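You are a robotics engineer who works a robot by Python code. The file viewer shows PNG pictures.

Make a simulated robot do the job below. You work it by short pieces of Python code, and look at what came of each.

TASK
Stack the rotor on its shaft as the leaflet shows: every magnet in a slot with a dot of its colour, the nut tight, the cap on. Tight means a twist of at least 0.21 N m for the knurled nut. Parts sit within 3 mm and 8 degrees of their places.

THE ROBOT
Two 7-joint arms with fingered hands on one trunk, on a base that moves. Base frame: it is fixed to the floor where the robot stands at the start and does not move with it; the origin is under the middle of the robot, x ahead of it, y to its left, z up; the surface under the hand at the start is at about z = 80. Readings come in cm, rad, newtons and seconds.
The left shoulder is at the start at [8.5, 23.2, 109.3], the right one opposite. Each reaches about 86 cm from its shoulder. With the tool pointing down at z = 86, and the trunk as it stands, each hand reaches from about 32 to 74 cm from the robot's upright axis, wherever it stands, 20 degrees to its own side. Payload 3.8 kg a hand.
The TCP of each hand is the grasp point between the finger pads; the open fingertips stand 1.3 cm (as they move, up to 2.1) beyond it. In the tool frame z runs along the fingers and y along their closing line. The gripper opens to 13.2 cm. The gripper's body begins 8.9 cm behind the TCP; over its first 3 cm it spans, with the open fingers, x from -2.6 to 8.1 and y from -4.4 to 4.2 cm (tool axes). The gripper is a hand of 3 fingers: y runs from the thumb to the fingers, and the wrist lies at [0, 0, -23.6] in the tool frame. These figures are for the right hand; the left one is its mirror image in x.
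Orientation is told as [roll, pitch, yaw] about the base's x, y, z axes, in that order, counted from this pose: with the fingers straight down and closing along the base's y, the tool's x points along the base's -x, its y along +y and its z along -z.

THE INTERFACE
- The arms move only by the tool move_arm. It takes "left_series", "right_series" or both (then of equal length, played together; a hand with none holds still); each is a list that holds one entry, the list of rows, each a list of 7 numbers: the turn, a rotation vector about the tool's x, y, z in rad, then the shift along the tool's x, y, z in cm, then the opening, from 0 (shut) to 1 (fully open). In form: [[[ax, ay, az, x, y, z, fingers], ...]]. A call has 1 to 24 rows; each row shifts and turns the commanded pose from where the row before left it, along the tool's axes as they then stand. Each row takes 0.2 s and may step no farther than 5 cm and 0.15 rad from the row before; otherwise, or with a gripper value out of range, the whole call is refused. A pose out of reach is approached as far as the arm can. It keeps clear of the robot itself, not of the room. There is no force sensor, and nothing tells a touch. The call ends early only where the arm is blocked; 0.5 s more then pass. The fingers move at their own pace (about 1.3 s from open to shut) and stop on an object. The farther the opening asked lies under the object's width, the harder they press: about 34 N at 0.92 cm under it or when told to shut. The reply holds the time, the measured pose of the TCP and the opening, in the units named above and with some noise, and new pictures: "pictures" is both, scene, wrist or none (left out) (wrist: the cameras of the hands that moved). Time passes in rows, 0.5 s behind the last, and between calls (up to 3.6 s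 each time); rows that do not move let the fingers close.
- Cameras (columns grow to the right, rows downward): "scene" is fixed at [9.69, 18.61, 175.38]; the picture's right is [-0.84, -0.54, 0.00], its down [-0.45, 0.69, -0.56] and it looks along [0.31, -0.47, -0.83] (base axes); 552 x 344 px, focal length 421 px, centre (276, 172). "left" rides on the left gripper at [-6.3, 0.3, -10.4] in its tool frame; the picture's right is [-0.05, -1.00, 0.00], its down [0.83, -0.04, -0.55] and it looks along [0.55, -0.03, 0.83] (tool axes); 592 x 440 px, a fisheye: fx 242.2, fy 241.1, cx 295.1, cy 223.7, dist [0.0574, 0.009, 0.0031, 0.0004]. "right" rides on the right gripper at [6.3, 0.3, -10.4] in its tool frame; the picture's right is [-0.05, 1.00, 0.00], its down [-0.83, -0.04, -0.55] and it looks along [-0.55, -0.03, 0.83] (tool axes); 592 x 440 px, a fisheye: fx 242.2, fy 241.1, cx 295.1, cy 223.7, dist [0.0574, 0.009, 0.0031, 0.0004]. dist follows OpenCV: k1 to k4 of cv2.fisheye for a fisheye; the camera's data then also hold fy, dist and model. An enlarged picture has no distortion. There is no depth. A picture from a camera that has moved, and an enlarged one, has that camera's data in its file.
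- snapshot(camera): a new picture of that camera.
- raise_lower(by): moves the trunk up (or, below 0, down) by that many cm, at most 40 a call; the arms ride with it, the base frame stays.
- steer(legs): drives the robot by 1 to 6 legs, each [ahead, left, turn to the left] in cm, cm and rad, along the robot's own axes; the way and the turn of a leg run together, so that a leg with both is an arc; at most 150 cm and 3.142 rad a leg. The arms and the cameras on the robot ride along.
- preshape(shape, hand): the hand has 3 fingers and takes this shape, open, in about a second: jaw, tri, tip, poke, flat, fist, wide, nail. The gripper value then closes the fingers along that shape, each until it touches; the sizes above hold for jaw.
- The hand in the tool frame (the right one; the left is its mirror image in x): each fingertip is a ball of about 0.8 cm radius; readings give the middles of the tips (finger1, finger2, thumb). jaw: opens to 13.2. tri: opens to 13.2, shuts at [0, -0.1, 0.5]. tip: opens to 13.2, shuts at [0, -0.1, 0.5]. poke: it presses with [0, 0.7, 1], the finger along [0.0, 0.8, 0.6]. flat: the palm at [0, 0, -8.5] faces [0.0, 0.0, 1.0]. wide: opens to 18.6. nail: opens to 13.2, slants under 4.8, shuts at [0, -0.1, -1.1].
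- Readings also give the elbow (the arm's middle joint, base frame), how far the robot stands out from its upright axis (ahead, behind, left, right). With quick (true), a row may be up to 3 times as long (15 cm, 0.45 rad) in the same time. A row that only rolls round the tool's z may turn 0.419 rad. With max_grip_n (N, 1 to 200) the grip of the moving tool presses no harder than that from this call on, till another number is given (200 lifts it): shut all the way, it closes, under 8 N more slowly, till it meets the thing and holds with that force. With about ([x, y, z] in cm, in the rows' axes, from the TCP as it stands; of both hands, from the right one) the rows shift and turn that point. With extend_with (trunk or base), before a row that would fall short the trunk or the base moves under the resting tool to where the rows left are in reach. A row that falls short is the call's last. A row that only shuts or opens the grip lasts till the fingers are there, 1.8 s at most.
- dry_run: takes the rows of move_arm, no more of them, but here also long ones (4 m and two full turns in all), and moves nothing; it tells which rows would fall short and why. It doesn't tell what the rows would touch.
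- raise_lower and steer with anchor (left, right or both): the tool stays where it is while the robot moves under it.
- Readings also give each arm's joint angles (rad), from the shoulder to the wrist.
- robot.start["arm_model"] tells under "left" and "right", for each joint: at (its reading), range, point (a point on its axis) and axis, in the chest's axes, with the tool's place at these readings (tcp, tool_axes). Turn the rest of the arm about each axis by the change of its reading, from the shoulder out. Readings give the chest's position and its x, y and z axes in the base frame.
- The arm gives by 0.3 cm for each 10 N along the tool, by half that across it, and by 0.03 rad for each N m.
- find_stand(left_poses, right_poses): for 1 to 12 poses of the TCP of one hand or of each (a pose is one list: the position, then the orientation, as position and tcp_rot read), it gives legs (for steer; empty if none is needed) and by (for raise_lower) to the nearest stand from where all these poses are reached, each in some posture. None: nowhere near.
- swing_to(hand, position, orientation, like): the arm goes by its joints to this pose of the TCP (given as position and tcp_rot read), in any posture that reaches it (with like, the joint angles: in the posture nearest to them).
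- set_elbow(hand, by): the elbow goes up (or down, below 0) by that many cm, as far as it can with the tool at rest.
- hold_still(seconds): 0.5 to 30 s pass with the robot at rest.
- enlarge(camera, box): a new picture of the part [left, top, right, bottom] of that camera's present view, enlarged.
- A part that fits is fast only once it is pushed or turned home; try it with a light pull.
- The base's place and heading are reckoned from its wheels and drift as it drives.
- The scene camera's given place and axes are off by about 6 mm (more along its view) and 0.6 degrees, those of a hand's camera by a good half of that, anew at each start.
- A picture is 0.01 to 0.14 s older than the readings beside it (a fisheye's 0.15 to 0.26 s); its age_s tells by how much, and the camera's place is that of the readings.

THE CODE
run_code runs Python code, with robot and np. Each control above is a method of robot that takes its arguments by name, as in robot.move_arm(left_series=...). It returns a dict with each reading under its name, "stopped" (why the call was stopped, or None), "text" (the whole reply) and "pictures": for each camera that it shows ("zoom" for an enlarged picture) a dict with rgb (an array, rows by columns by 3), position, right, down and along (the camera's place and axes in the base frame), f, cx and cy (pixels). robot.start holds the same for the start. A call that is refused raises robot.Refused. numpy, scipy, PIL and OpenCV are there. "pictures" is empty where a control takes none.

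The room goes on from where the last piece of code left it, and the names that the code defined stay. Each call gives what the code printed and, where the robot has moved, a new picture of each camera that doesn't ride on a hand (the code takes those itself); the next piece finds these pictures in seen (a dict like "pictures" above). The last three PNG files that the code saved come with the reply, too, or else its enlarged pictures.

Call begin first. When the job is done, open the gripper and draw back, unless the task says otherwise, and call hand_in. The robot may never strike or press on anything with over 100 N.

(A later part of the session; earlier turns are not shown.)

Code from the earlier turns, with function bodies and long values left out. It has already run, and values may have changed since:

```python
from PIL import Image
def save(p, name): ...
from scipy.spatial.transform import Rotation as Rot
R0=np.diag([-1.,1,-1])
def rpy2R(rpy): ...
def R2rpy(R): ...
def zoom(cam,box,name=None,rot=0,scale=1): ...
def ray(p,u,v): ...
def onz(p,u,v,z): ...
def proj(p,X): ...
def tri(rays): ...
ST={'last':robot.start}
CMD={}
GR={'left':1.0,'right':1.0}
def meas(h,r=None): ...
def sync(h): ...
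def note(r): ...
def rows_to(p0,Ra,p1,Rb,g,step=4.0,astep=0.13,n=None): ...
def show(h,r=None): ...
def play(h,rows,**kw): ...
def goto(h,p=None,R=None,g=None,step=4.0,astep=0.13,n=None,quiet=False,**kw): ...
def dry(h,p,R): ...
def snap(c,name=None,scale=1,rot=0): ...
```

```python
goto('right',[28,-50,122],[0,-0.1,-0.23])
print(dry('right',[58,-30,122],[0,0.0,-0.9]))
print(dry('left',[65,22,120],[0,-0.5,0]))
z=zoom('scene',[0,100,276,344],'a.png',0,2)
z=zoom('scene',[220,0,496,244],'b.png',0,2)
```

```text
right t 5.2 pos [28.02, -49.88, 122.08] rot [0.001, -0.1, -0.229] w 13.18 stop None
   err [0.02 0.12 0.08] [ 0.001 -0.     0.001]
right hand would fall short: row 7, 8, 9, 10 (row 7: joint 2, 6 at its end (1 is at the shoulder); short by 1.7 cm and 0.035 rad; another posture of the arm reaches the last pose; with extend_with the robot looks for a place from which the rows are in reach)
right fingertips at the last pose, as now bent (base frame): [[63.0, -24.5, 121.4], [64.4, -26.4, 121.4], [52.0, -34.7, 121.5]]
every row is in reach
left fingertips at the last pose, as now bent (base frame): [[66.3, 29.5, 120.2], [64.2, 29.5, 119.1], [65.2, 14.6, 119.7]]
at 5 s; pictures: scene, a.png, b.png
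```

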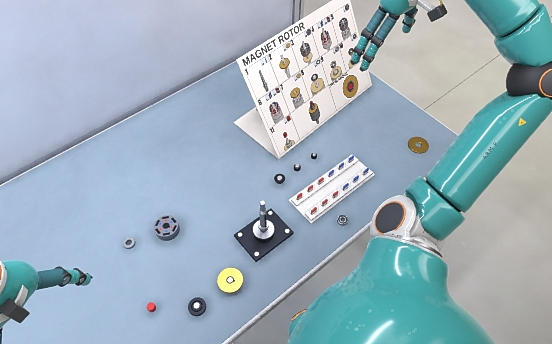

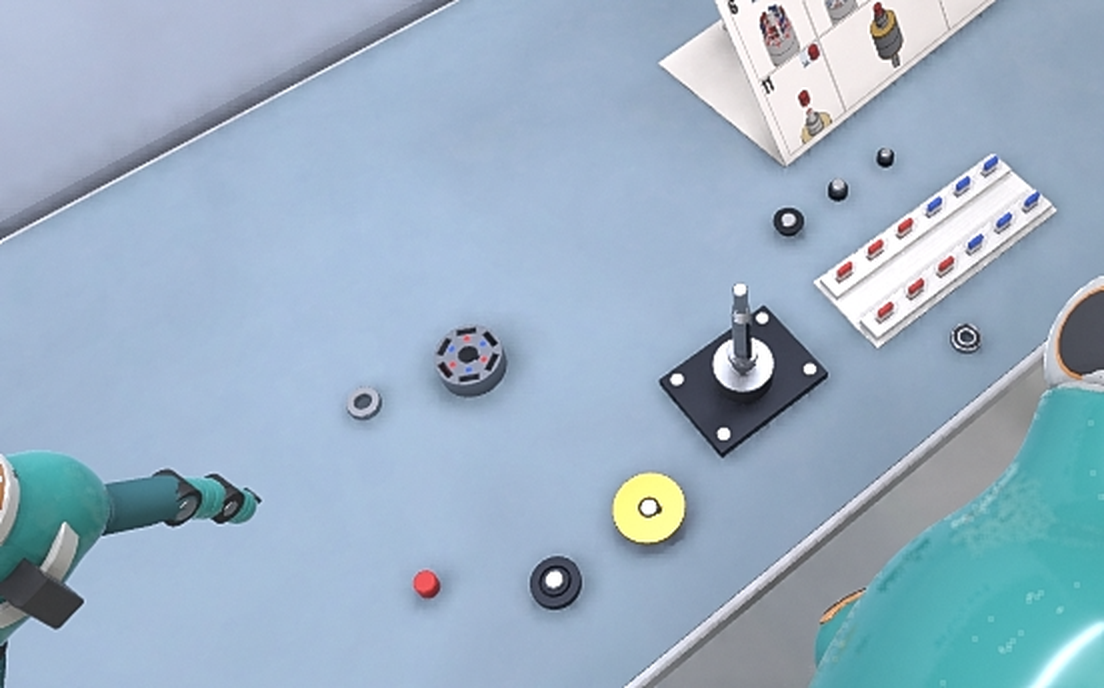

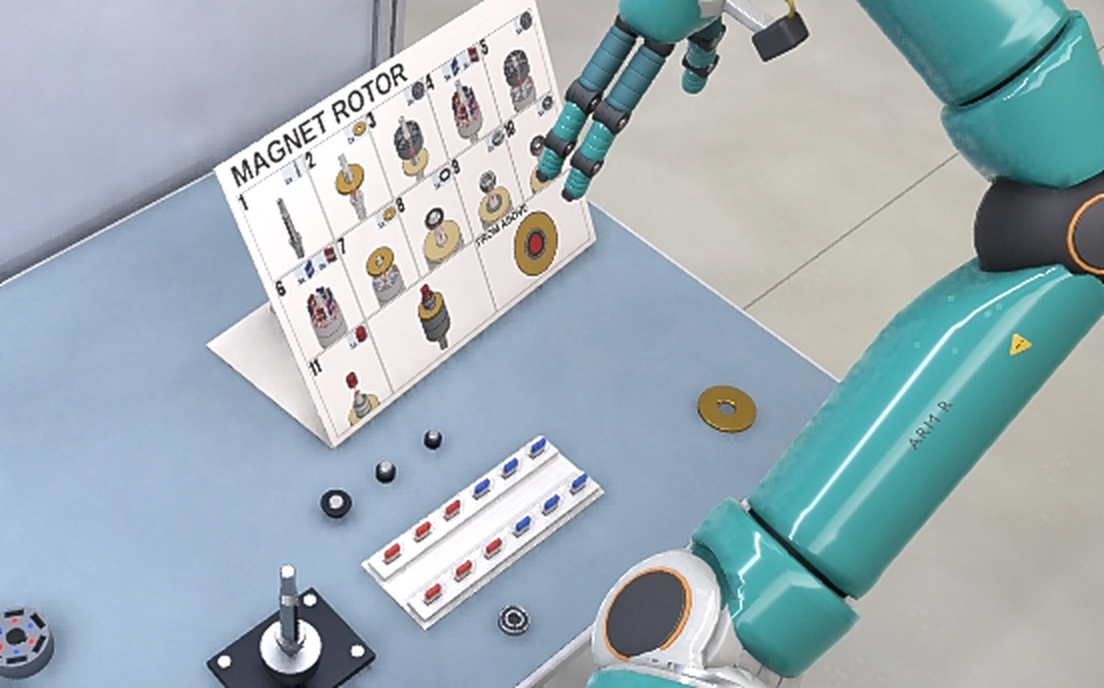

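```python
print(dry('left',[70,5,118],[0,-0.6,0]))
goto('left',[70,5,118],[0,-0.6,0])
p=snap('left','a.png',2)
p=snap('right','b.png',2,180)
```

```text
every row is in reach
left fingertips at the last pose, as now bent (base frame): [[71.3, 12.5, 118.4], [69.3, 12.5, 117.0], [70.3, -2.4, 117.8]]
left t 7.3 pos [69.92, 5.13, 118.0] rot [0.003, -0.596, 0.001] w 13.19 stop None
   err [-0.08  0.13  0.  ] [0.002 0.004 0.003]
at 7 s; pictures: scene, a.png, b.png
```

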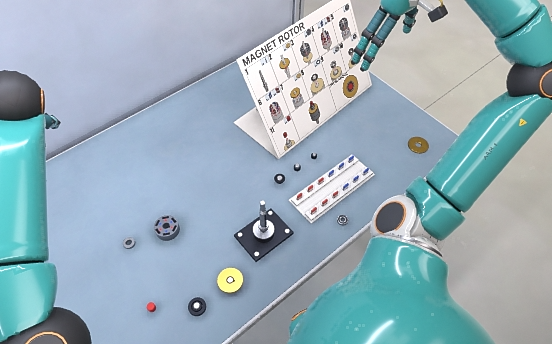

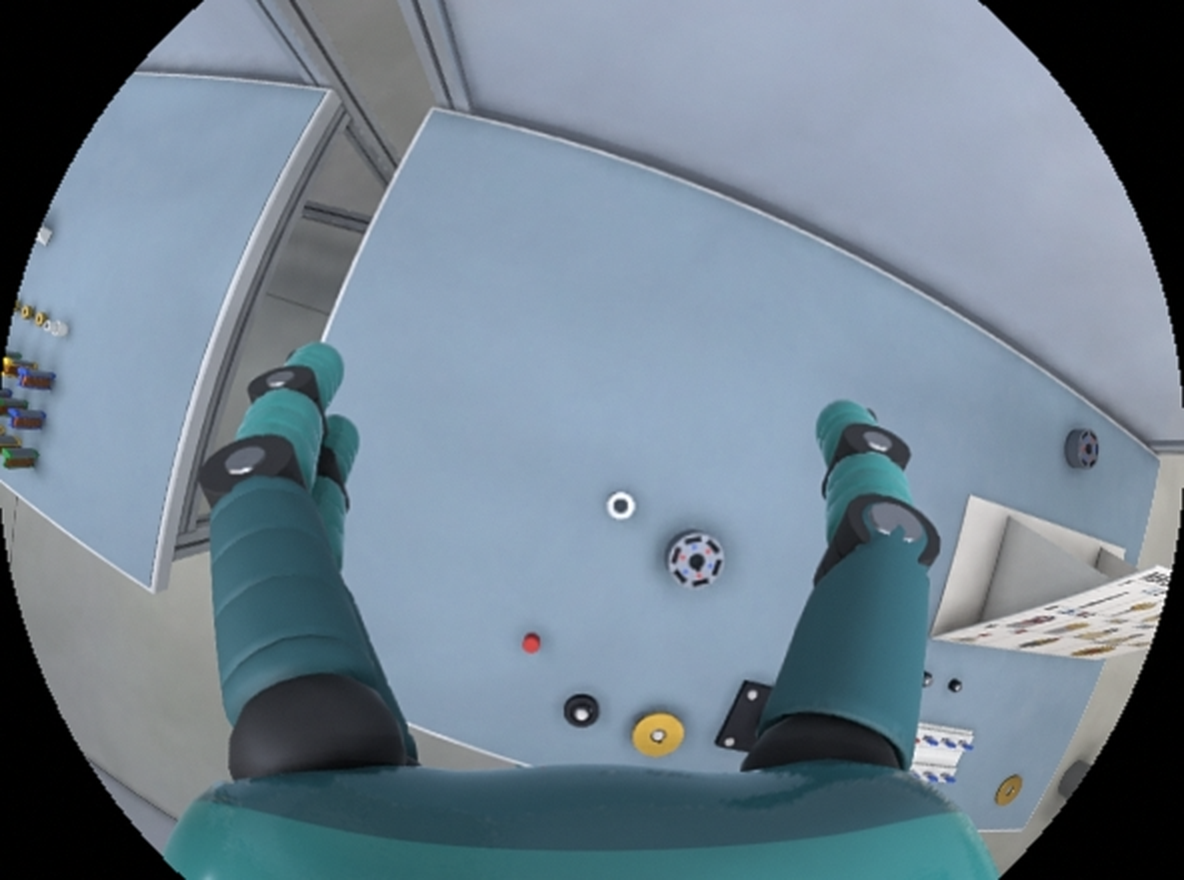

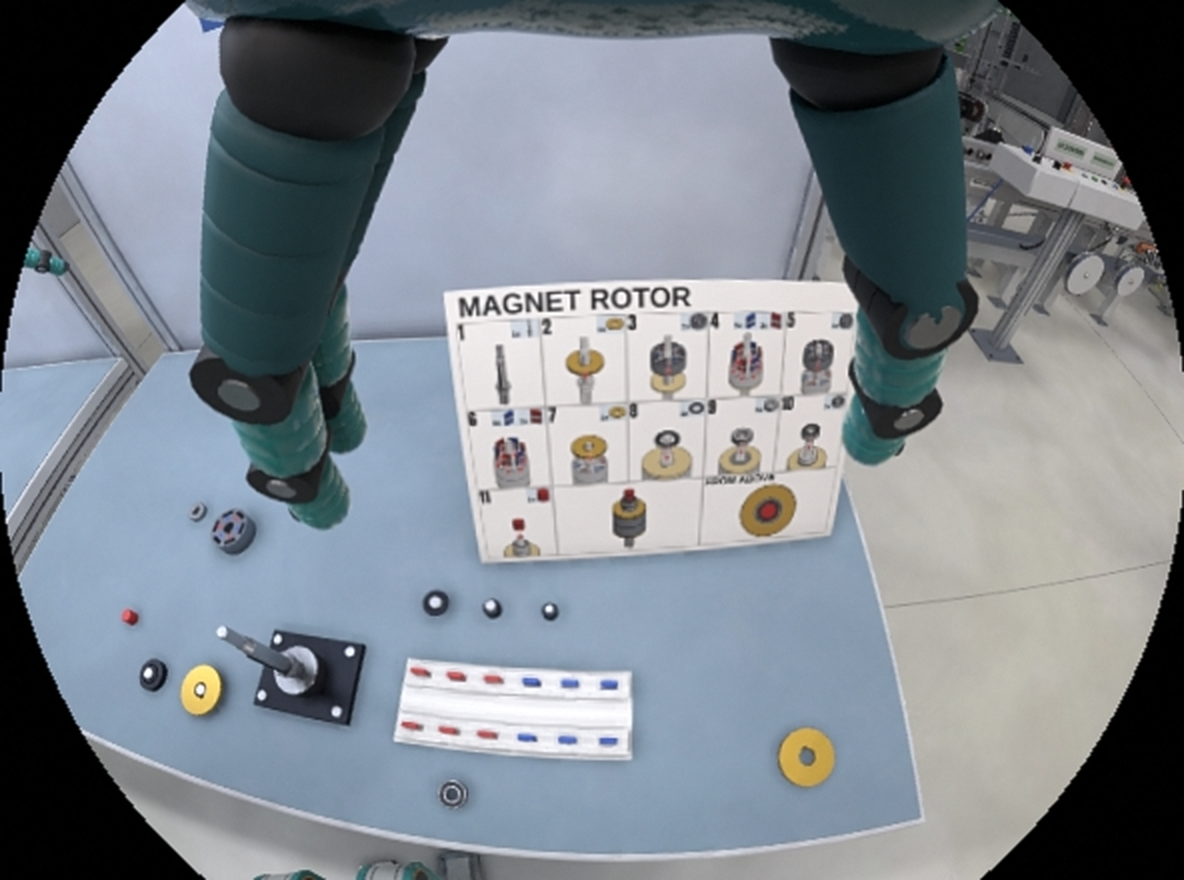

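```python
PL=snap('left'); PR=snap('right')
for n,(u,v),zz in [('core2',(1088,449),82.4),('core1',(696,561),82.4),('nut',(621,505),81),('cap',(531,643),81.5),('leafbackL',(970,496),80),('leaffrontL',(933,638),80),('tabFL',(433,109),80),('tabFR',(1158,460),80),('tabNR',(1025,829),80),('leafbackR',(1124,549),80)]:
    print(n,onz(PL,u/2,v/2,zz))
def un180(u,v): return (592-1-(u-0.5)/2,440-1-(v-0.5)/2)
for n,(u,v),zz in [('tabNR',(923,818),80),('leafBL',(483,562),80),('leafBR',(833,536),80),('brass',(807,757),80.3),('bearing',(453,794),80.8),('edge',(450,852),80)]:
    print(n,onz(PR,*un180(u,v),zz))
S=seen['scene']
print('leaf top L',tri([ray(S,237,59),ray(PR,*un180(444,291))]))
print('shaft top',tri([ray(S,262.5,202.5),ray(PR,*un180(222,632))]))
z=zoom('left',[500,190,580,300],'a.png',0,1.5)
```

```text
core2 [ 72.858 -67.366  82.4  ]
core1 [58.577 -6.984 82.4  ]
nut [63.945  0.888 81.   ]
cap [48.771  9.566 81.5  ]
leafbackL [ 65.763 -44.648  80.   ]
leaffrontL [ 47.138 -41.055  80.   ]
tabFL [110.689  25.652  80.   ]
tabFR [ 72.188 -94.513  80.   ]
tabNR [  6.323 -74.895  80.   ]
leafbackR [ 57.089 -84.314  80.   ]
tabNR [  3.636 -77.551  80.   ]
leafBL [ 46.667 -41.846  80.   ]
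leafBR [ 37.179 -83.77   80.   ]
brass [ 15.314 -68.276  80.3  ]
bearing [ 22.294 -34.375  80.8  ]
edge [ 16.842 -32.715  80.   ]
leaf top L (array([ 61.959, -44.718, 105.931]), [0.398, 0.398])
shaft top (array([ 37.457, -19.087,  95.055]), [0.048, 0.048])
at 7 s; pictures: a.png
```

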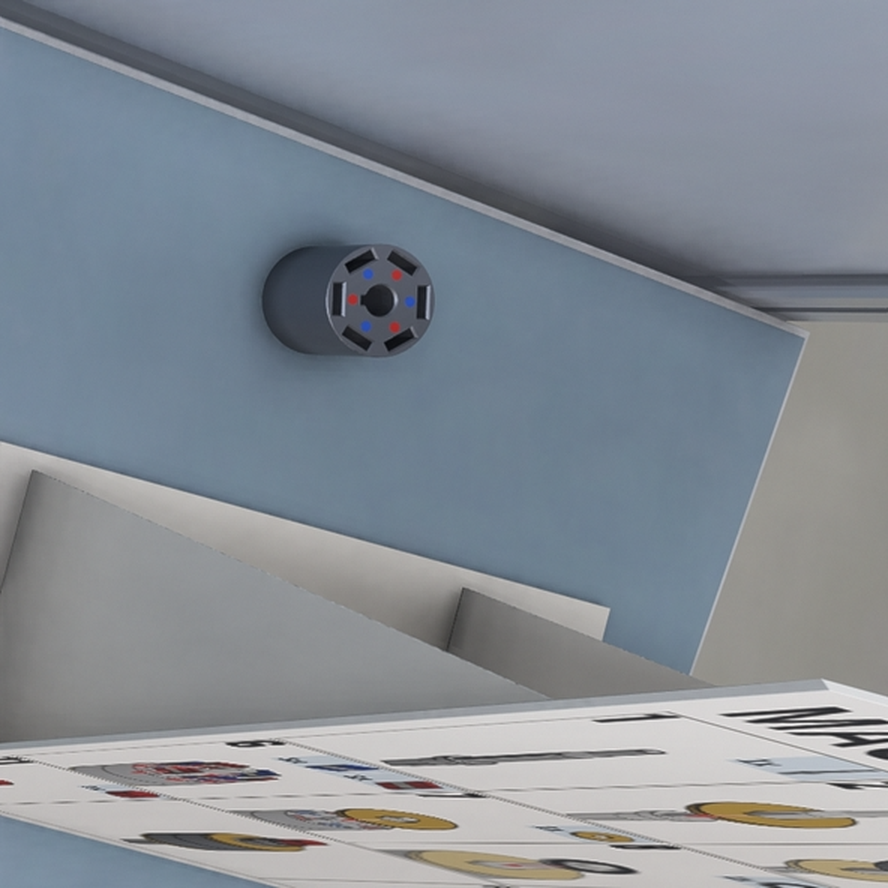

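```python
goto('left',[42,22,118],[0,0,0])
print(dry('right',[15,-62,120],[0,0,-1.6]))
goto('right',[15,-62,120],[0,0,-1.2])
print(ST['last']['right_joint angles'])
PR2=snap('right','a.png',2,180)
PL2=snap('left','b.png',2)
```

```text
left t 9.5 pos [41.68, 22.0, 118.0] rot [-0.006, 0.0, -0.002] w 13.19 stop None
   err [-0.32  0.    0.  ] [-0.006  0.    -0.002]
right hand would fall short: row 3, 4, 5, 6, 8 (row 3: joint 2, 6 at its end (1 is at the shoulder); short by 1.5 cm and 0.105 rad; another posture of the arm reaches the last pose; with extend_with the robot looks for a place from which the rows are in reach)
right fingertips at the last pose, as now bent (base frame): [[22.4, -61.1, 119.5], [22.3, -63.5, 119.5], [7.4, -61.9, 119.6]]
right t 10.4 pos [25.22, -52.81, 121.47] rot [0.009, -0.082, -0.439] w 13.18 stop None
   err [10.22  9.19  1.47] [-0.055 -0.064  0.761]
[1.297, 2.553, -0.494, 1.482, -0.85, 2.014, 1.857]
at 10 s; pictures: scene, a.png, b.png
```

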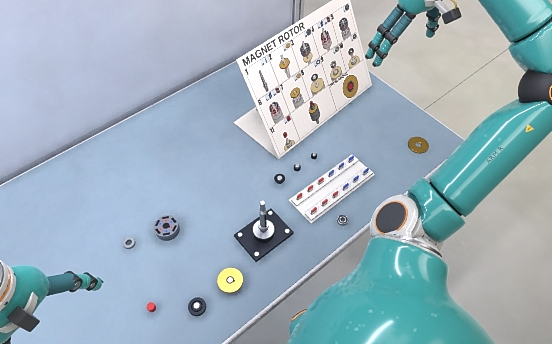

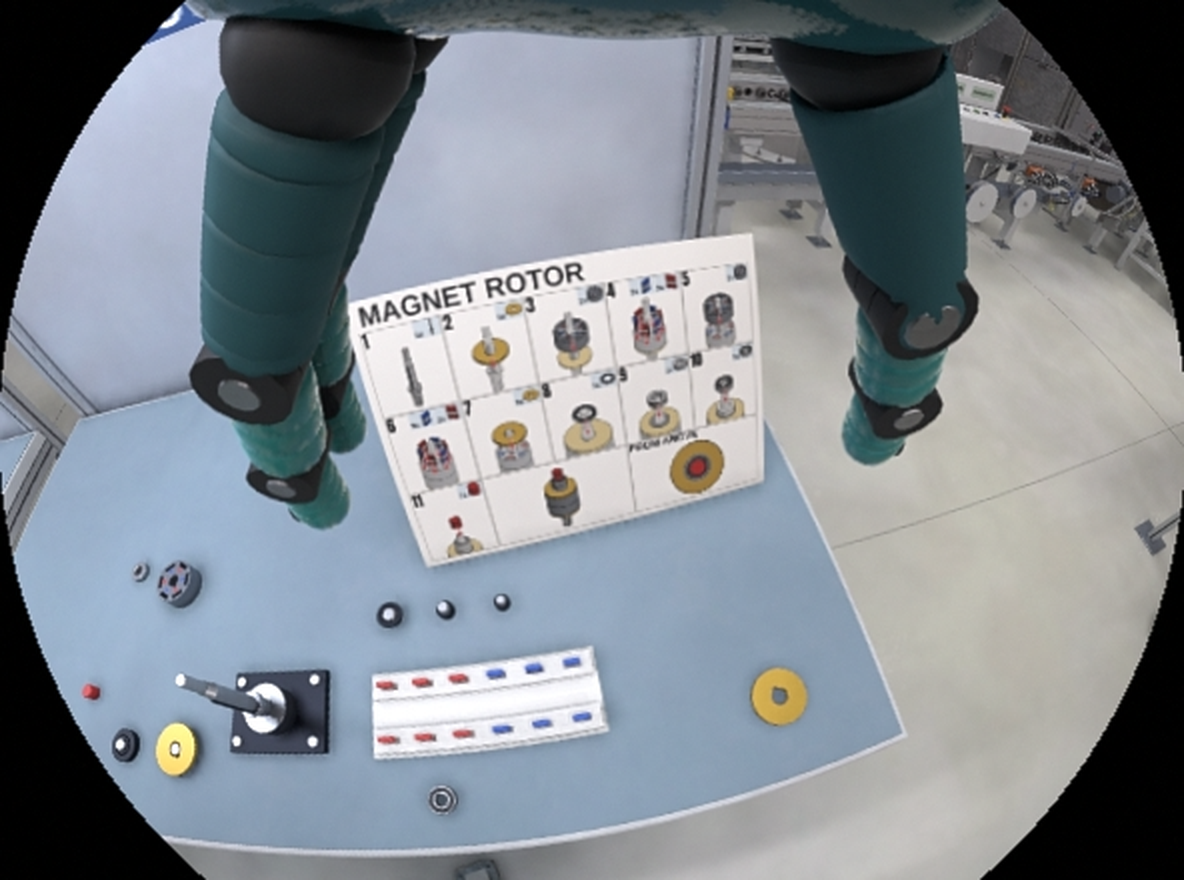

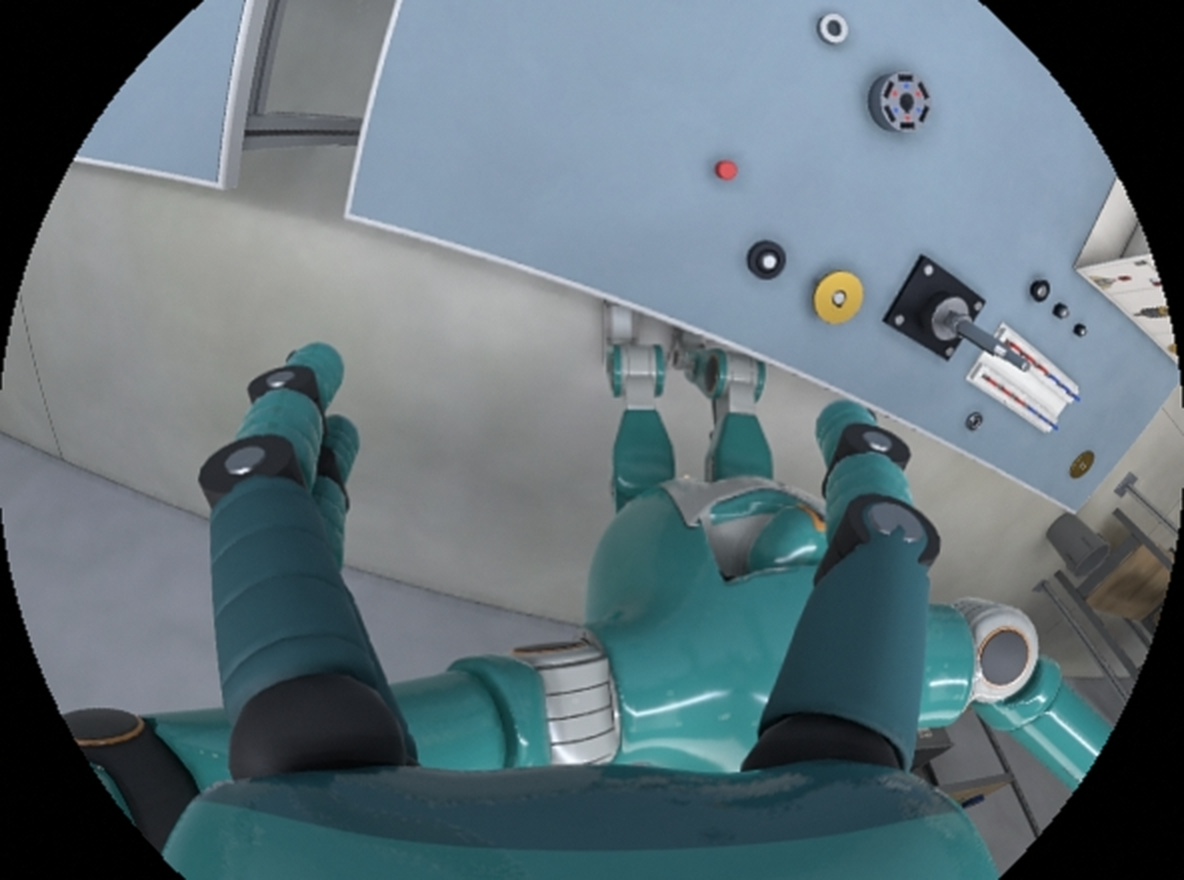

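```python
print(ST['last']['text'])
sync('right')
for n,(u,v) in dict(wall1=(0,432),wall2=(200,522),wall3=(580,622),bin=(1060,535),post=(1124,484),post2=(1043,590)).items():
    print(n,onz(PL2,u/2,v/2,0))
for n,(u,v) in dict(post=(1150,537),m1=(818,243),m2=(1003,245),m3=(1090,250),m4=(1160,290)).items():
    print(n,onz(PR2,*un180(u,v),0))
AM=robot.start['arm_model']
def chest(r=None):
    r=r or ST['last']
    return np.array(r['chest position'],float),np.array(r['chest axes'],float).T
def fk(h,q,ch=None,pts=False):
    m=AM[h]; T=np.eye(4); P=[]
    for i in range(7):
        a=np.array(m['axis'][i]);a=a/np.linalg.norm(a);pt=np.array(m['point'][i])
        P.append(T[:3,:3]@pt+T[:3,3])
        Ri=Rot.from_rotvec(a*(q[i]-m['at'][i])).as_matrix()
        Ti=np.eye(4);Ti[:3,:3]=Ri;Ti[:3,3]=pt-Ri@pt
        T=T@Ti
    p=T[:3,:3]@np.array(m['tcp'])+T[:3,3]; R=T[:3,:3]@np.array(m['tool_axes']).T
    cp,cR=ch or chest()
    if pts: return cp+cR@p,cR@R,np.array([cp+cR@x for x in P])
    return cp+cR@p,cR@R
for h in ['left','right']:
    p,R,P=fk(h,ST['last'][h+'_joint angles'],pts=True)
    print(h,p,R2rpy(R),meas(h)[0]); print(P)
```

```text
t: 10.4
left_position: [41.89, 22.1, 118.13]
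left_tcp_rot: [-0.004, 0.001, 0.0]
left_width: 13.19
left_shape: jaw
left_fingertips: [[-1.18, 7.45, 0.57], [1.25, 7.38, 0.46], [0.03, -7.52, 0.46]]
left_joint angles: [2.672, 1.339, -1.405, 1.644, -0.922, 2.016, -0.539]
left_elbow: [26.77, 42.95, 127.32]
right_position: [25.22, -52.81, 121.47]
right_tcp_rot: [0.009, -0.082, -0.439]
right_width: 13.18
right_shape: jaw
right_fingertips: [[1.22, 7.43, 0.48], [-1.14, 7.36, 0.56], [-0.01, -7.46, 0.41]]
right_joint angles: [1.297, 2.553, -0.494, 1.482, -0.85, 2.014, 1.857]
right_elbow: [-0.61, -46.14, 128.37]
right hand out of reach, approached as far as the arm can: row 2 (row 2: joint 2, 6 at its end (1 is at the shoulder); short by 0.6 cm and 0.035 rad)
right joints allow a turn about the tool's z of: [1.047, -4.712]
trunk travel left (down, up): [-37.5, 10.7]
robot x, y, heading: [0.08, -0.14, -0.004]
stands out: [50.6, 28.0, 50.0, 60.9]
chest position: [4.13, -0.02, 107.41]
chest axes: [[0.8925, 0.0, -0.4511], [0.0, 1.0, -0.0001], [0.4511, 0.0001, 0.8925]]
wall1 [-43.141 320.792   0.   ]
wall2 [-86.5   189.773   0.   ]
wall3 [-130.928   17.441    0.   ]
bin [ -80.68 -230.82    0.  ]
post [ -46.711 -260.737    0.   ]
post2 [-126.537 -256.553    0.   ]
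post [ -51.927 -276.963    0.   ]
m1 [ 172.763 -278.6      0.   ]
m2 [ 121.868 -446.615    0.   ]
m3 [  81.836 -580.56     0.   ]
m4 [  11.657 -615.278    0.   ]
left [ 41.918  22.044 118.043] [-0.003  0.002  0.002] [ 41.89  22.1  118.13]
[[  5.915  17.37  106.506]
 [  8.406  23.133 109.38 ]
 [ 13.387  29.8   114.307]
 [ 26.487  43.226 127.2  ]
 [ 32.54   37.751 132.923]
 [ 41.955  22.118 141.67 ]
 [ 41.944  22.105 136.169]]
right [ 25.227 -52.751 121.481] [ 0.009 -0.085 -0.44 ] [ 25.22 -52.81 121.47]
[[  5.915 -17.41  106.51 ]
 [  8.312 -23.874 106.898]
 [  4.783 -30.56  112.925]
 [ -0.814 -46.344 128.339]
 [  6.016 -49.558 134.85 ]
 [ 23.329 -52.095 145.036]
 [ 23.77  -52.247 139.555]]
at 10 s; pictures: none, as the robot has not moved
```

```python
def play(h,rows,**kw):
    for i in range(0,len(rows),24):
        r=note(robot.move_arm(**{h+'_series':[rows[i:i+24]]},**kw))
        bad=[l for l in r['text'].split('\n') if ('out of reach' in l or 'block' in l or 'short' in l or 'stopped' in l)]
        if r['stopped'] or bad:
            print('STOPPED',r['stopped'],bad); sync(h); return r,False
    return r,True
NL=onz(PL2,346/2,216/2,80); print('near left',NL)
C0=np.array([4.,-77.3]); U=NL[:2]-C0; U/=np.linalg.norm(U); Nn=np.array([U[1],-U[0]]); print(U,Nn)
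def T2B(u,n): return C0+u*U+n*Nn
def B2T(p): d=np.array(p[:2])-C0; return np.array([d@U,d@Nn])
for n,p in dict(core2=(72.86,-67.37),FR=(72.2,-94.5),FL=(110.7,25.65),leaftop=(62,-44.7),leafback=(65.8,-44.6),stand=(37.5,-19),brass=(15.5,-68),core1=(58.6,-7),nut=(64,.9)).items(): print(n,B2T(p))
HU=np.arctan2(U[1],U[0]); HN=np.arctan2(Nn[1],Nn[0])
def drive(xy,hd=None):
    x,y,th=ST['last']['robot x, y, heading']
    d=np.array(xy)-[x,y]; c,s=np.cos(th),np.sin(th)
    legs=[]
    a,l=c*d[0]+s*d[1],-s*d[0]+c*d[1]
    if np.hypot(a,l)>0.3: legs.append([float(a),float(l),0.])
    if hd is not None: legs.append([0.,0.,float((hd-th+np.pi)%(2*np.pi)-np.pi)])
    r=note(robot.steer(legs=legs)); sync('left');sync('right')
    print(r['robot x, y, heading'],'table',B2T(r['robot x, y, heading']),r['stopped'],r['stands out'])
    ex=[l for l in r['text'].split('\n') if ':' not in l[:32]]
    if ex: print(ex)
    return r
drive(T2B(72,-50),HN)
drive(T2B(-55,-50))
```

```text
near left [42.851 46.741 80.   ]
[0.299 0.954] [ 0.954 -0.299]
core2 [30.058 62.744]
FR [ 3.971 70.223]
FL [130.136  71.051]
leaftop [48.446 45.605]
leafback [49.677 49.201]
stand [65.648 14.543]
brass [12.312  8.195]
core1 [83.406 31.092]
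nut [92.559 33.884]
[-22.55, 6.23, -0.291] table [ 71.776 -50.303] None [50.6, 28.0, 50.0, 60.9]
[-59.42, -112.84, -0.293] table [-52.871 -49.898] None [50.6, 28.0, 50.0, 60.9]
at 24 s; pictures: scene
```

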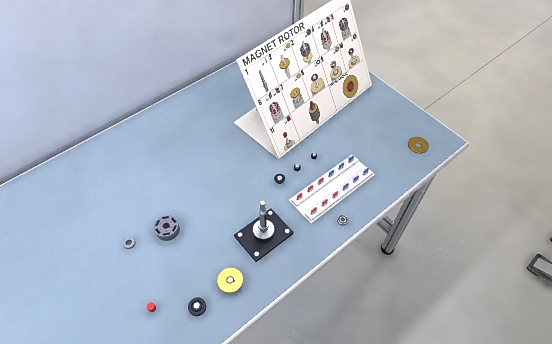

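```python
SC0=seen['scene']
drive(T2B(-58,-5),HU)
PR3=snap('right','a.png',2,180)
PL3=snap('left','b.png',2)
```

```text
[-17.96, -131.01, 1.28] table [-57.818  -4.903] None [50.6, 28.0, 50.0, 60.9]
at 30 s; pictures: scene, a.png, b.png
```

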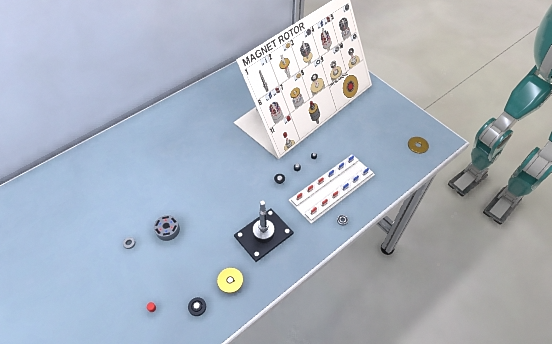

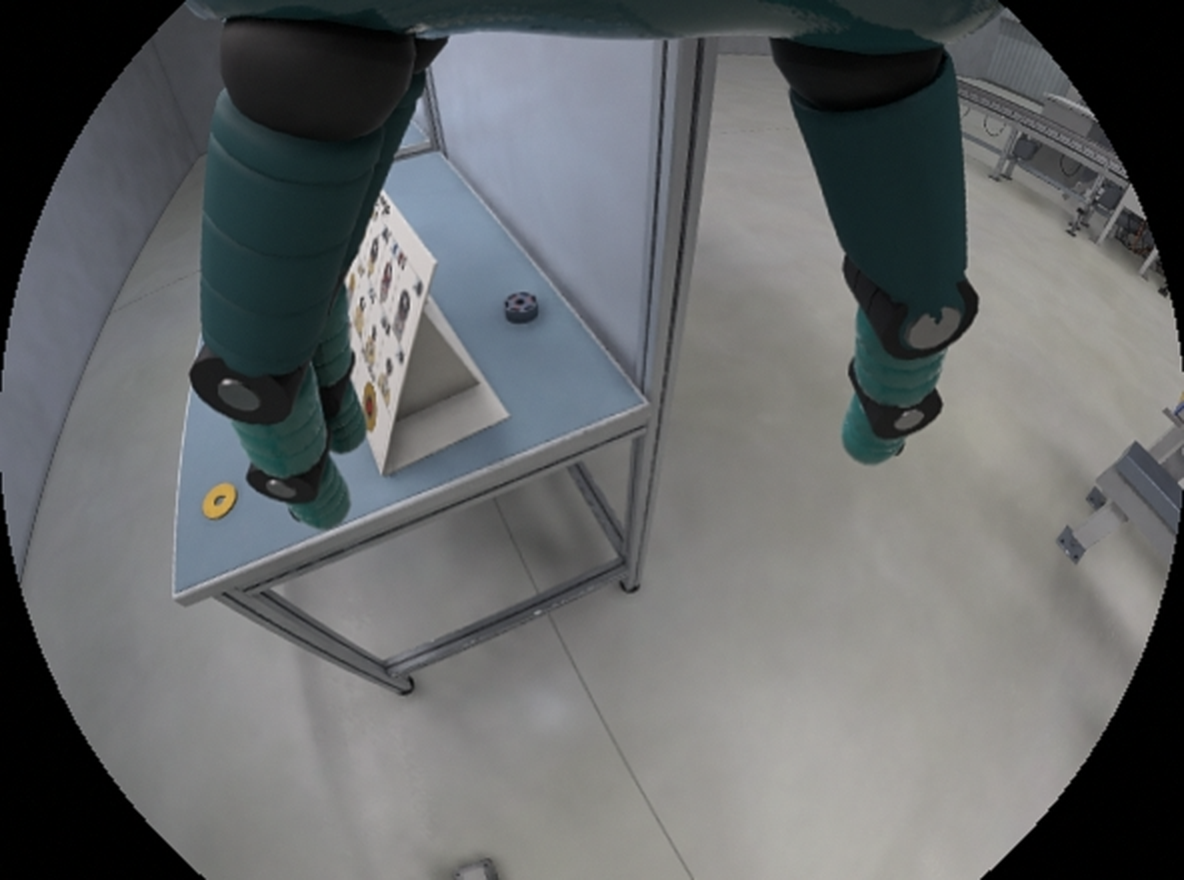

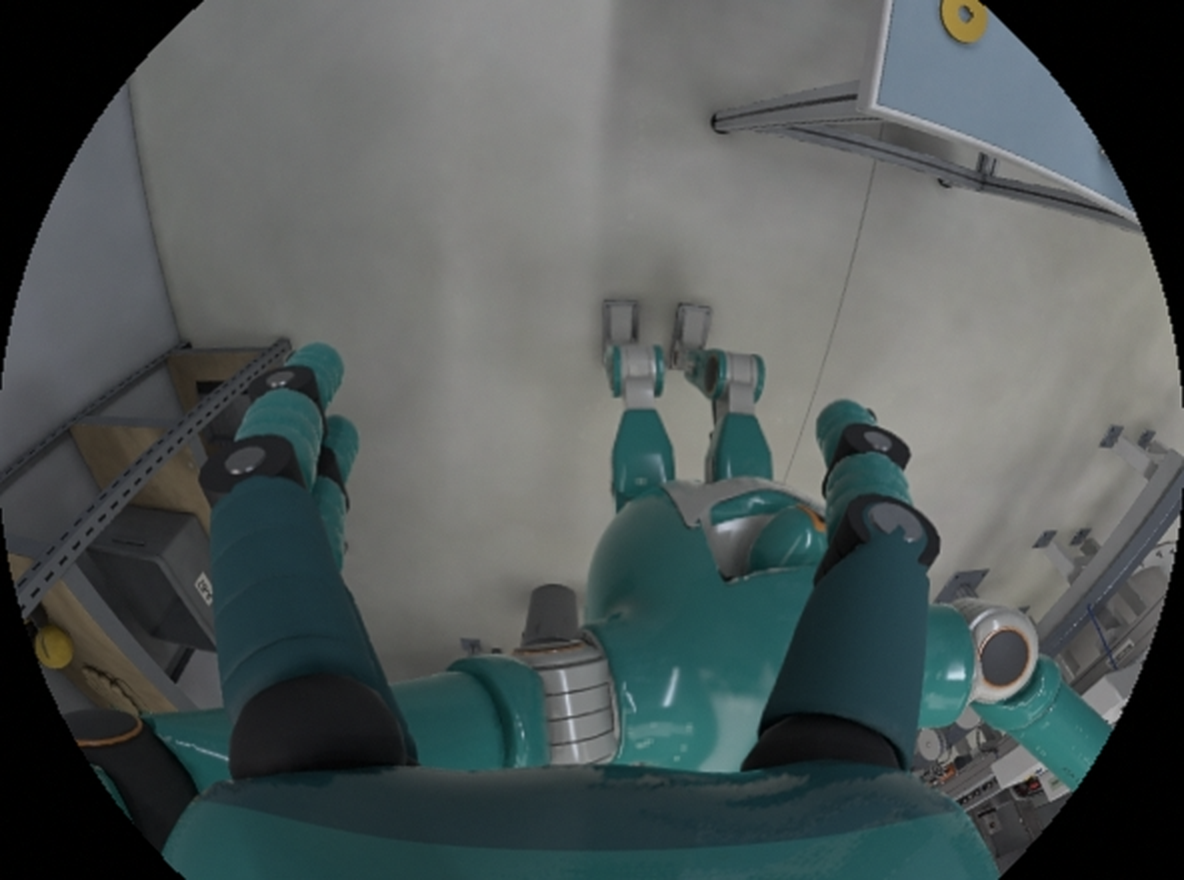

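```python
for n,(u,v),zz in [('mach',(1072,543),0),('mach2',(1098,495),0),('FR',(648,403),80),('NR',(174,595),80),('core2',(520,301),82.4),('leafBackR',(509,416),80),('leafFR',(385,475),80),('leaftopR',(437,262),106),('legF',(630,588),0),('legN',(404,688),0)]:
    print(n,B2T(onz(PR3,*un180(u,v),zz)))
for n,(u,v),zz in [('m',(1110,437),0),('m2',(1046,540),0),('m3',(965,585),0),('NR',(873,106),80),('foot',(620,301),3)]:
    print(n,B2T(onz(PL3,u/2,v/2,zz)))
from scipy.optimize import least_squares
def ik(h,p,R,q0,ch=None,w=0.02,margin=0.02):
    if np.shape(R)==(3,): R=rpy2R(R)
    lo,hi=np.array(AM[h]['range']).T; q0=np.clip(q0,lo+margin+1e-4,hi-margin-1e-4)
    def f(q):
        pp,RR=fk(h,q,ch)
        return np.r_[pp-p,30*Rot.from_matrix(RR@R.T).as_rotvec(),w*(q-q0)]
    s=least_squares(f,q0,bounds=(lo+margin,hi-margin))
    return s.x,np.linalg.norm(s.fun[:6])
def chest_at(xy,hd,base=None):
    cp=np.array([4.05,0.1,107.38]); cR=Rot.from_euler('y',0.4675).as_matrix()
    Rz=Rot.from_euler('z',hd).as_matrix()
    return np.r_[xy,0]+Rz@cp,Rz@cR
ch=chest_at(T2B(-33,82),HU)
for yaw in [0,0.8,1.57,2.3]:
    q=np.array(ST['last']['left_joint angles'])
    for (u,n,z) in [(10,60,112),(20,62,105),(30,62.7,95),(30,62.7,81.5)]:
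        q,e=ik('left',np.r_[T2B(u,n),z],[0,0,HU+yaw],q,ch)
    _,_,P=fk('left',q,ch,True)
    print(yaw,q,e,'elbow',B2T(P[3]),P[3][2])
```

```text
mach [-77.967 226.379]
mach2 [-75.859 264.256]
FR [-1.141 72.029]
NR [-0.857  0.965]
core2 [27.245 63.982]
leafBackR [ 5.867 53.611]
leafFR [ 4.245 34.802]
leaftopR [ 6.48  49.642]
legF [-0.429 74.376]
legN [0.258 6.266]
m [-75.748 216.225]
m2 [-139.769  218.267]
m3 [-170.002  176.587]
NR [-0.545 -0.756]
foot [-46.365 -17.21 ]
0 [ 2.024  0.918 -1.638  1.201 -1.337  1.337 -0.885] 6.973963732926819e-06 elbow [ 5.65  46.506] 111.35879036468475
0.8 [ 2.071  0.913 -1.729  1.201 -1.274  1.293 -0.098] 7.080141424990552e-06 elbow [ 5.679 46.925] 112.44812640245208
1.57 [ 2.118  0.904 -1.82   1.2   -1.209  1.25   0.657] 7.185649941944615e-06 elbow [ 5.701 47.43 ] 113.5123411579209
2.3 [ 2.166  0.891 -1.915  1.199 -1.139  1.206  1.367] 7.2909159570403545e-06 elbow [ 5.718 48.048] 114.59007883872717
at 30 s; pictures: none, as the robot has not moved
```

```python
r=note(robot.raise_lower(by=10)); print(r['text']); sync('left');sync('right')
def rel2B(a,l):
    x,y,th=ST['last']['robot x, y, heading']; c,s=np.cos(th),np.sin(th)
    return np.array([x+c*a-s*l,y+s*a+c*l])
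th=ST['last']['robot x, y, heading'][2]
print(dry('left',np.r_[rel2B(40,32),116],[0,0,th+1.57]))
```

```text
t: 32.3
left_position: [-26.62, -84.34, 127.67]
left_tcp_rot: [-0.004, 0.007, 1.276]
left_width: 13.19
left_shape: jaw
left_fingertips: [[-1.18, 7.45, 0.57], [1.25, 7.38, 0.46], [0.03, -7.52, 0.46]]
left_joint angles: [2.208, 1.18, -1.295, 1.468, -1.03, 2.009, -0.663]
left_elbow: [-50.33, -96.24, 137.53]
right_position: [40.01, -121.8, 131.25]
right_tcp_rot: [0.006, -0.077, 0.838]
right_width: 13.18
right_shape: jaw
right_fingertips: [[1.22, 7.43, 0.48], [-1.14, 7.36, 0.56], [-0.01, -7.46, 0.41]]
right_joint angles: [0.621, 2.517, -0.342, 1.401, -0.738, 1.848, 1.792]
right_elbow: [23.71, -146.36, 142.59]
trunk travel left (down, up): [-47.5, 0.7]
robot x, y, heading: [-17.95, -131.01, 1.28]
stands out: [50.9, 28.0, 47.9, 60.9]
chest position: [-18.11, -131.73, 117.77]
chest axes: [[0.286, 0.9448, -0.16], [-0.9571, 0.2897, 0.0001], [0.0465, 0.1531, 0.9871]]
every row is in reach
left fingertips at the last pose, as now bent (base frame): [[-40.6, -90.4, 115.8], [-38.3, -91.1, 115.8], [-35.2, -76.5, 116.0]]
at 32 s; pictures: scene
```

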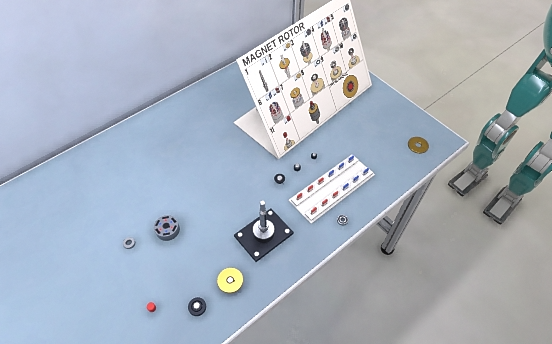

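```python
goto('left',np.r_[rel2B(38,31),118],[0,0,th+1.57],g=0.68)
print(ST['last']['left_joint angles'],ST['last']['left_elbow'])
drive(T2B(-56,86),HU)
PL4=snap('left','a.png',2)
PR4=snap('right','b.png',2,180)
print(B2T(ST['last']['left_position']),B2T(ST['last']['right_position']))
```

```text
left t 35.2 pos [-36.81, -85.91, 118.26] rot [-0.008, 0.001, 2.852] w 8.78 stop None
   err [-0.057 -0.193  0.26 ] [ 0.007 -0.003  0.002]
[2.246, 1.56, -1.634, 1.866, -1.044, 1.745, 0.768] [-61.14, -102.41, 135.41]
[67.99, -154.88, 1.279] table [-54.907  84.253] None [45.3, 28.0, 57.0, 60.9]
[-17.951  52.527] [-29.787 136.619]
at 44 s; pictures: scene, a.png, b.png
```

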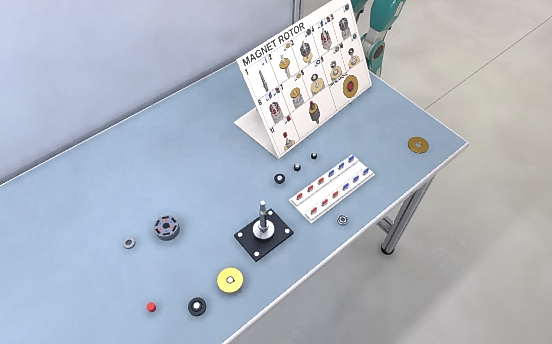

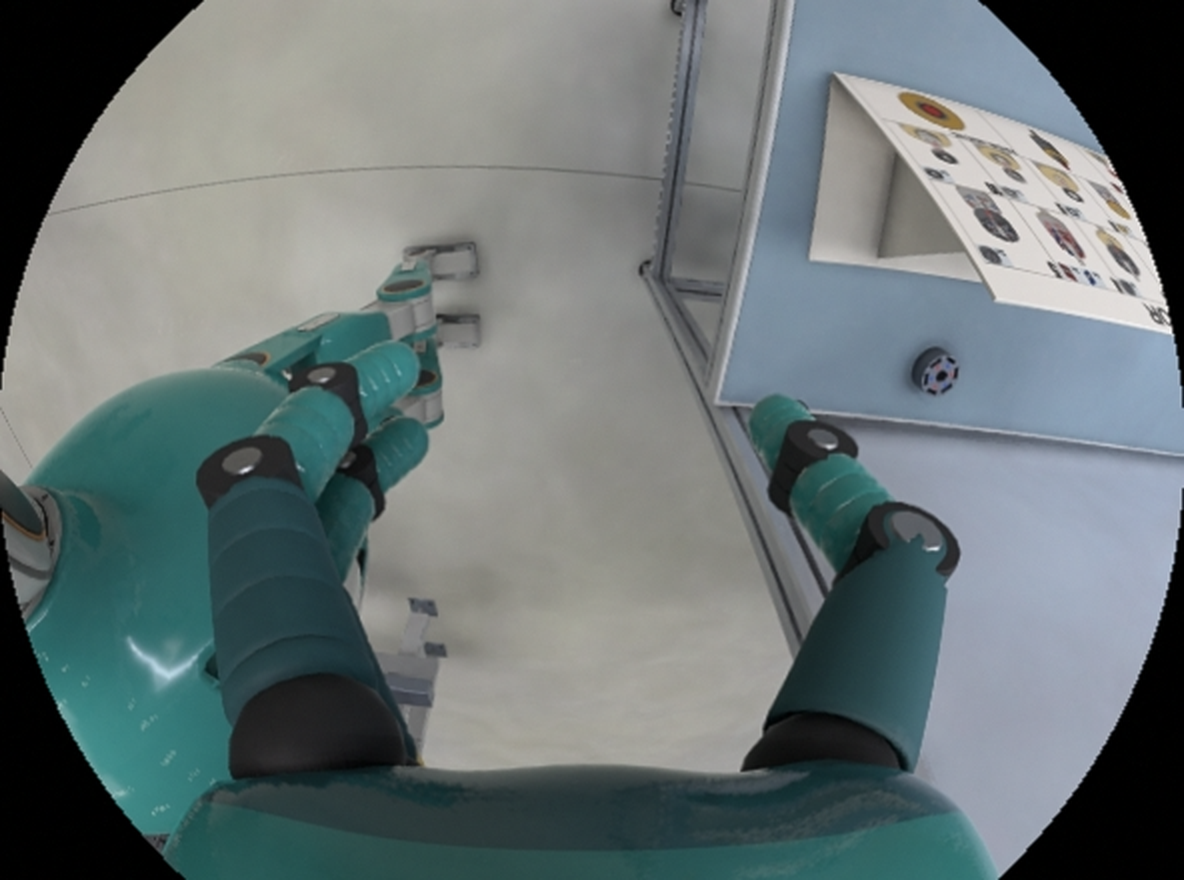

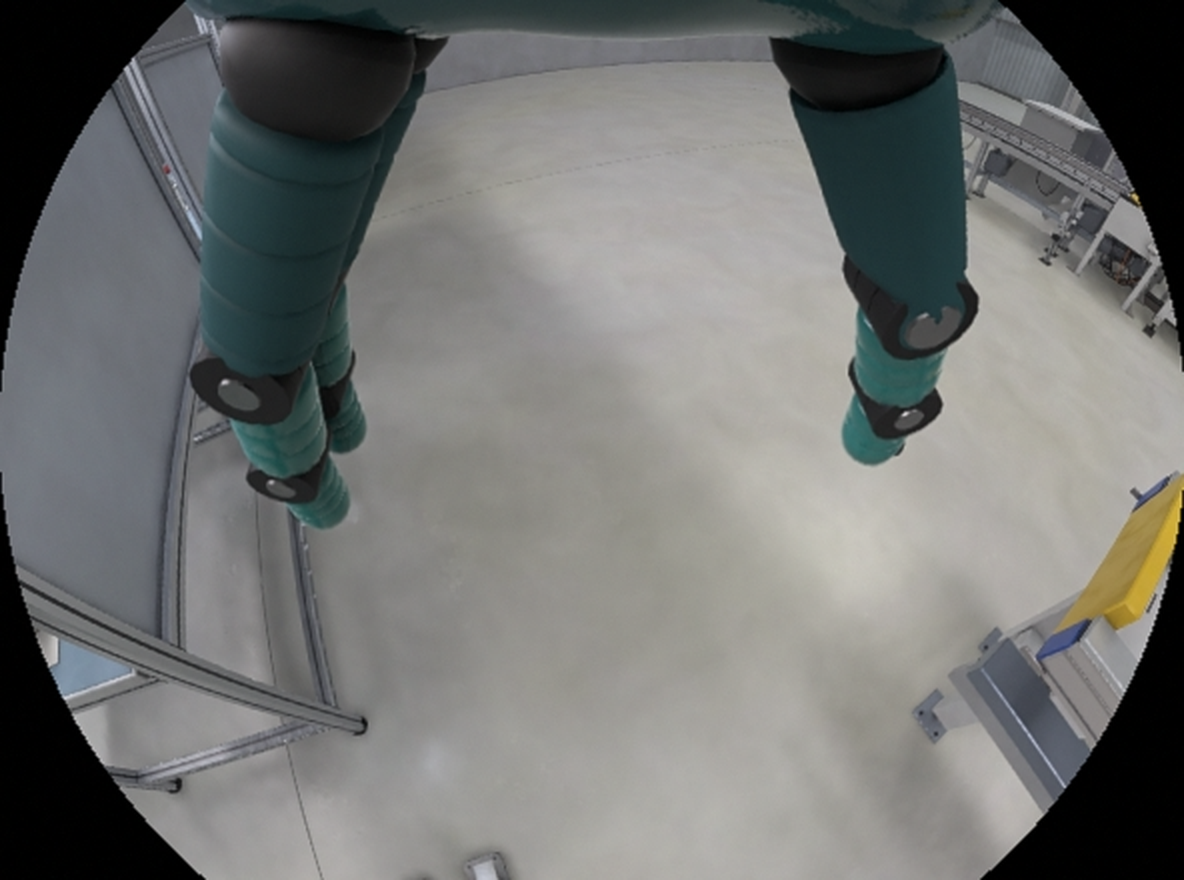

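```python
for n,(u,v),zz in [('FR',(718,402),80),('core2',(941,375),82.4),('leafBackR',(811,260),80),('leafFR',(833,73),80),('leaftopR',(995,300),106),('edge',(1180,453),80),('edge2',(950,422),80),('wall',(950,432),80)]:
    print(n,B2T(onz(PL4,u/2,v/2,zz)))
drive(T2B(-28,85))
print(B2T(ST['last']['left_position']),B2T(ST['last']['left_elbow']),ST['last']['left_elbow'][2])
PL5=snap('left','a.png',2)
```

```text
FR [-1.427 71.486]
core2 [26.055 64.023]
leafBackR [ 5.715 53.748]
leafFR [ 4.404 34.69 ]
leaftopR [ 5.562 49.828]
edge [107.204  73.066]
edge2 [33.464 71.639]
wall [34.331 73.22 ]
[76.69, -129.72, 1.282] table [-28.297  85.035] None [45.3, 28.0, 57.1, 60.9]
[ 8.914 53.418] [-13.825  35.285] 135.28
at 46 s; pictures: scene, a.png
```

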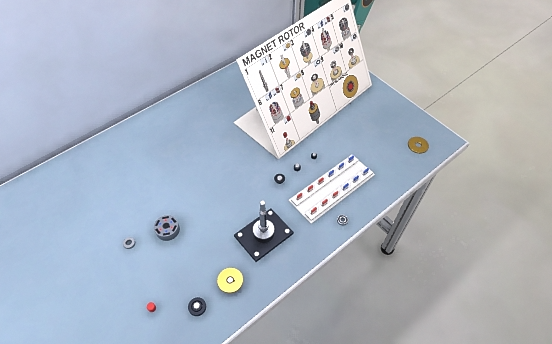

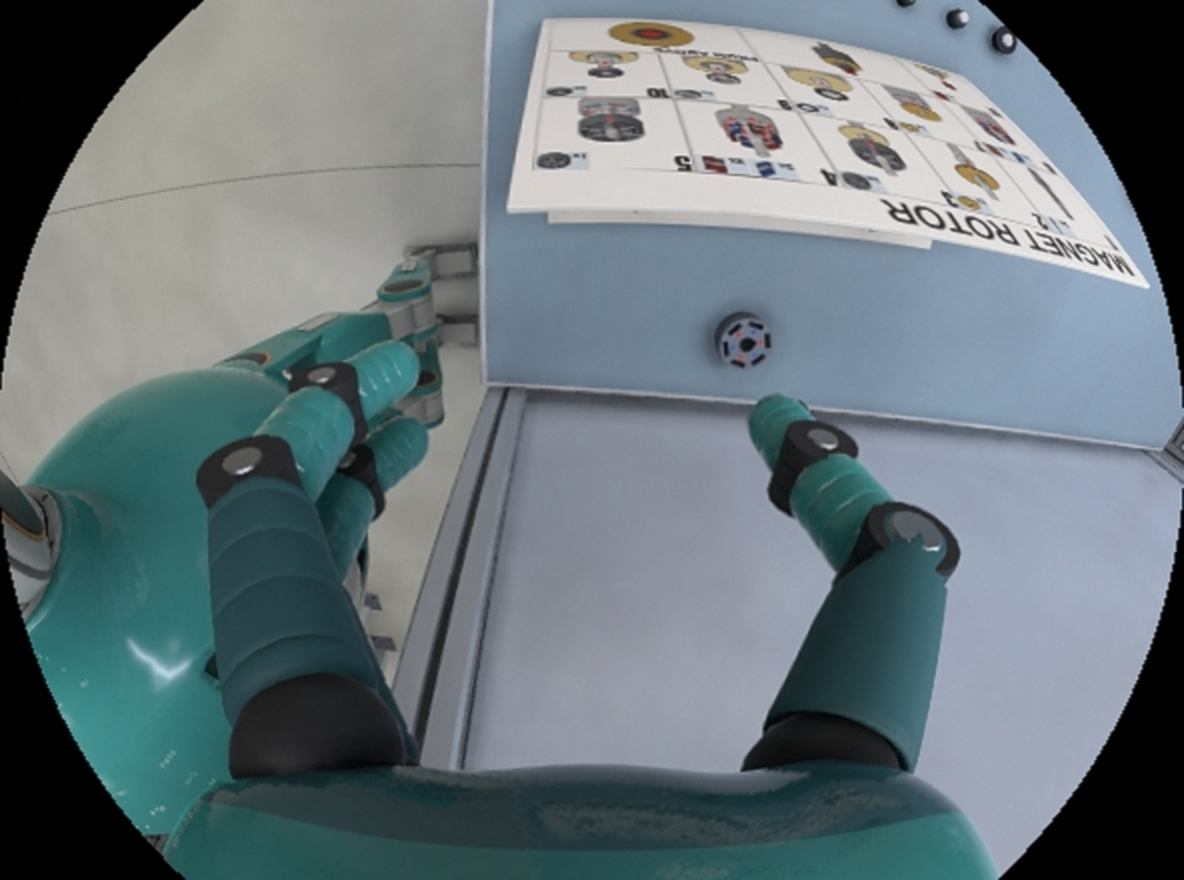

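```python
S0=robot.start['pictures']['scene']
zz=dict(S0); zz.update(f=905.3,cx=202.9,cy=369.8)
p0=np.array(robot.start['right_position'])
for n,(u,v) in dict(boxL=(299,100),boxL2=(302,72),boxL3=(312,60),camR=(467,140),camR2=(440,166),cable=(450,125),wristL=(324,55),wristR=(411,50)).items():
    o,d=ray(zz,u,v)
    for dy in [-2,0,2]:
        X=o+d*(p0[1]+dy-o[1])/d[1]; print(n,dy,R0@(X-p0),end=' | ')
    print()
print(B2T(onz(PL5,747/2,345/2,82.4)), B2T(onz(PL5,507/2,211/2,106)),B2T(onz(PL5,1148/2,286/2,106)),B2T(onz(PL5,760/2,409/2,80)))
print(tri([ray(PL5,747/2,345/2),ray(PL4,941/2,375/2)]))
X,e=tri([ray(PL5,507/2,211/2),ray(PL4,995/2,300/2)]);print(X,B2T(X),e)
```

```text
boxL -2 [-5.972 -2.    -7.557] | boxL 0 [-5.026  0.    -9.336] | boxL 2 [ -4.079   2.    -11.116] | 
boxL2 -2 [ -5.974  -2.    -10.24 ] | boxL2 0 [ -5.028  -0.    -11.92 ] | boxL2 2 [ -4.082   2.    -13.599] | 
boxL3 -2 [ -5.247  -2.    -11.635] | boxL3 0 [ -4.328   0.    -13.262] | boxL3 2 [ -3.409   2.    -14.89 ] | 
camR -2 [  7.867  -2.    -10.023] | camR 0 [  8.296   0.    -11.711] | camR 2 [  8.726   2.    -13.398] | 
camR2 -2 [ 6.48  -2.    -6.786] | camR2 0 [ 6.961  0.    -8.595] | camR2 2 [  7.443   2.    -10.403] | 
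cable -2 [  6.351  -2.    -10.716] | cable 0 [  6.837   0.    -12.378] | cable 2 [  7.323   2.    -14.04 ] | 
wristL -2 [ -4.313  -2.    -12.456] | wristL 0 [ -3.429   0.    -14.053] | wristL 2 [ -2.545   2.    -15.65 ] | 
wristR -2 [  2.228  -2.    -15.486] | wristR 0 [  2.868   0.    -16.97 ] | wristR 2 [  3.508   2.    -18.454] | 
[26.308 63.904] [ 4.945 49.481] [46.948 46.38 ] [30.738 72.705]
(array([ 73.134, -71.183,  81.915]), [0.059, 0.059])
[ 52.817 -87.336 106.512] [ 5.013 49.585] [0.161, 0.161]
at 46 s; pictures: none, as the robot has not moved
```

```python
print(ST['last']['left_fingertips'])
yw=HU+1.57
goto('left',np.r_[T2B(26.3,61.5),117],[0,0,yw])
print(B2T(ST['last']['left_elbow']),ST['last']['left_elbow'][2],ST['last']['left_joint angles'])
goto('left',np.r_[T2B(26.3,62),98],step=3)
print(B2T(ST['last']['left_elbow']),ST['last']['left_elbow'][2],ST['last']['left_joint angles'])
print(dry('left',np.r_[T2B(26.3,64),82],[0,0,yw]))
PL6=snap('left','a.png',2)
```

```text
[[-1.2, 5.24, 0.65], [1.16, 5.22, 0.54], [0.05, -5.38, 0.39]]
left t 47.6 pos [70.58, -70.72, 116.89] rot [-0.001, 0.001, 2.842] w 8.81 stop None
   err [ 0.03  -0.136 -0.11 ] [ 0.001 -0.001  0.005]
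[-0.402 48.602] 135.03 [2.075, 0.951, -1.628, 1.091, -1.114, 1.714, 0.548]
left t 49.4 pos [70.67, -70.66, 97.71] rot [-0.001, -0.001, 2.834] w 8.81 stop None
   err [-0.357  0.074 -0.29 ] [ 0.001  0.001 -0.003]
[ 1.488 46.27 ] 127.69 [1.82, 0.972, -1.712, 1.347, -1.236, 1.332, 0.658]
every row is in reach
left fingertips at the last pose, as now bent (base frame): [[70.1, -75.9, 81.3], [72.4, -76.6, 81.3], [74.4, -66.1, 81.5]]
at 49 s; pictures: scene, a.png
```

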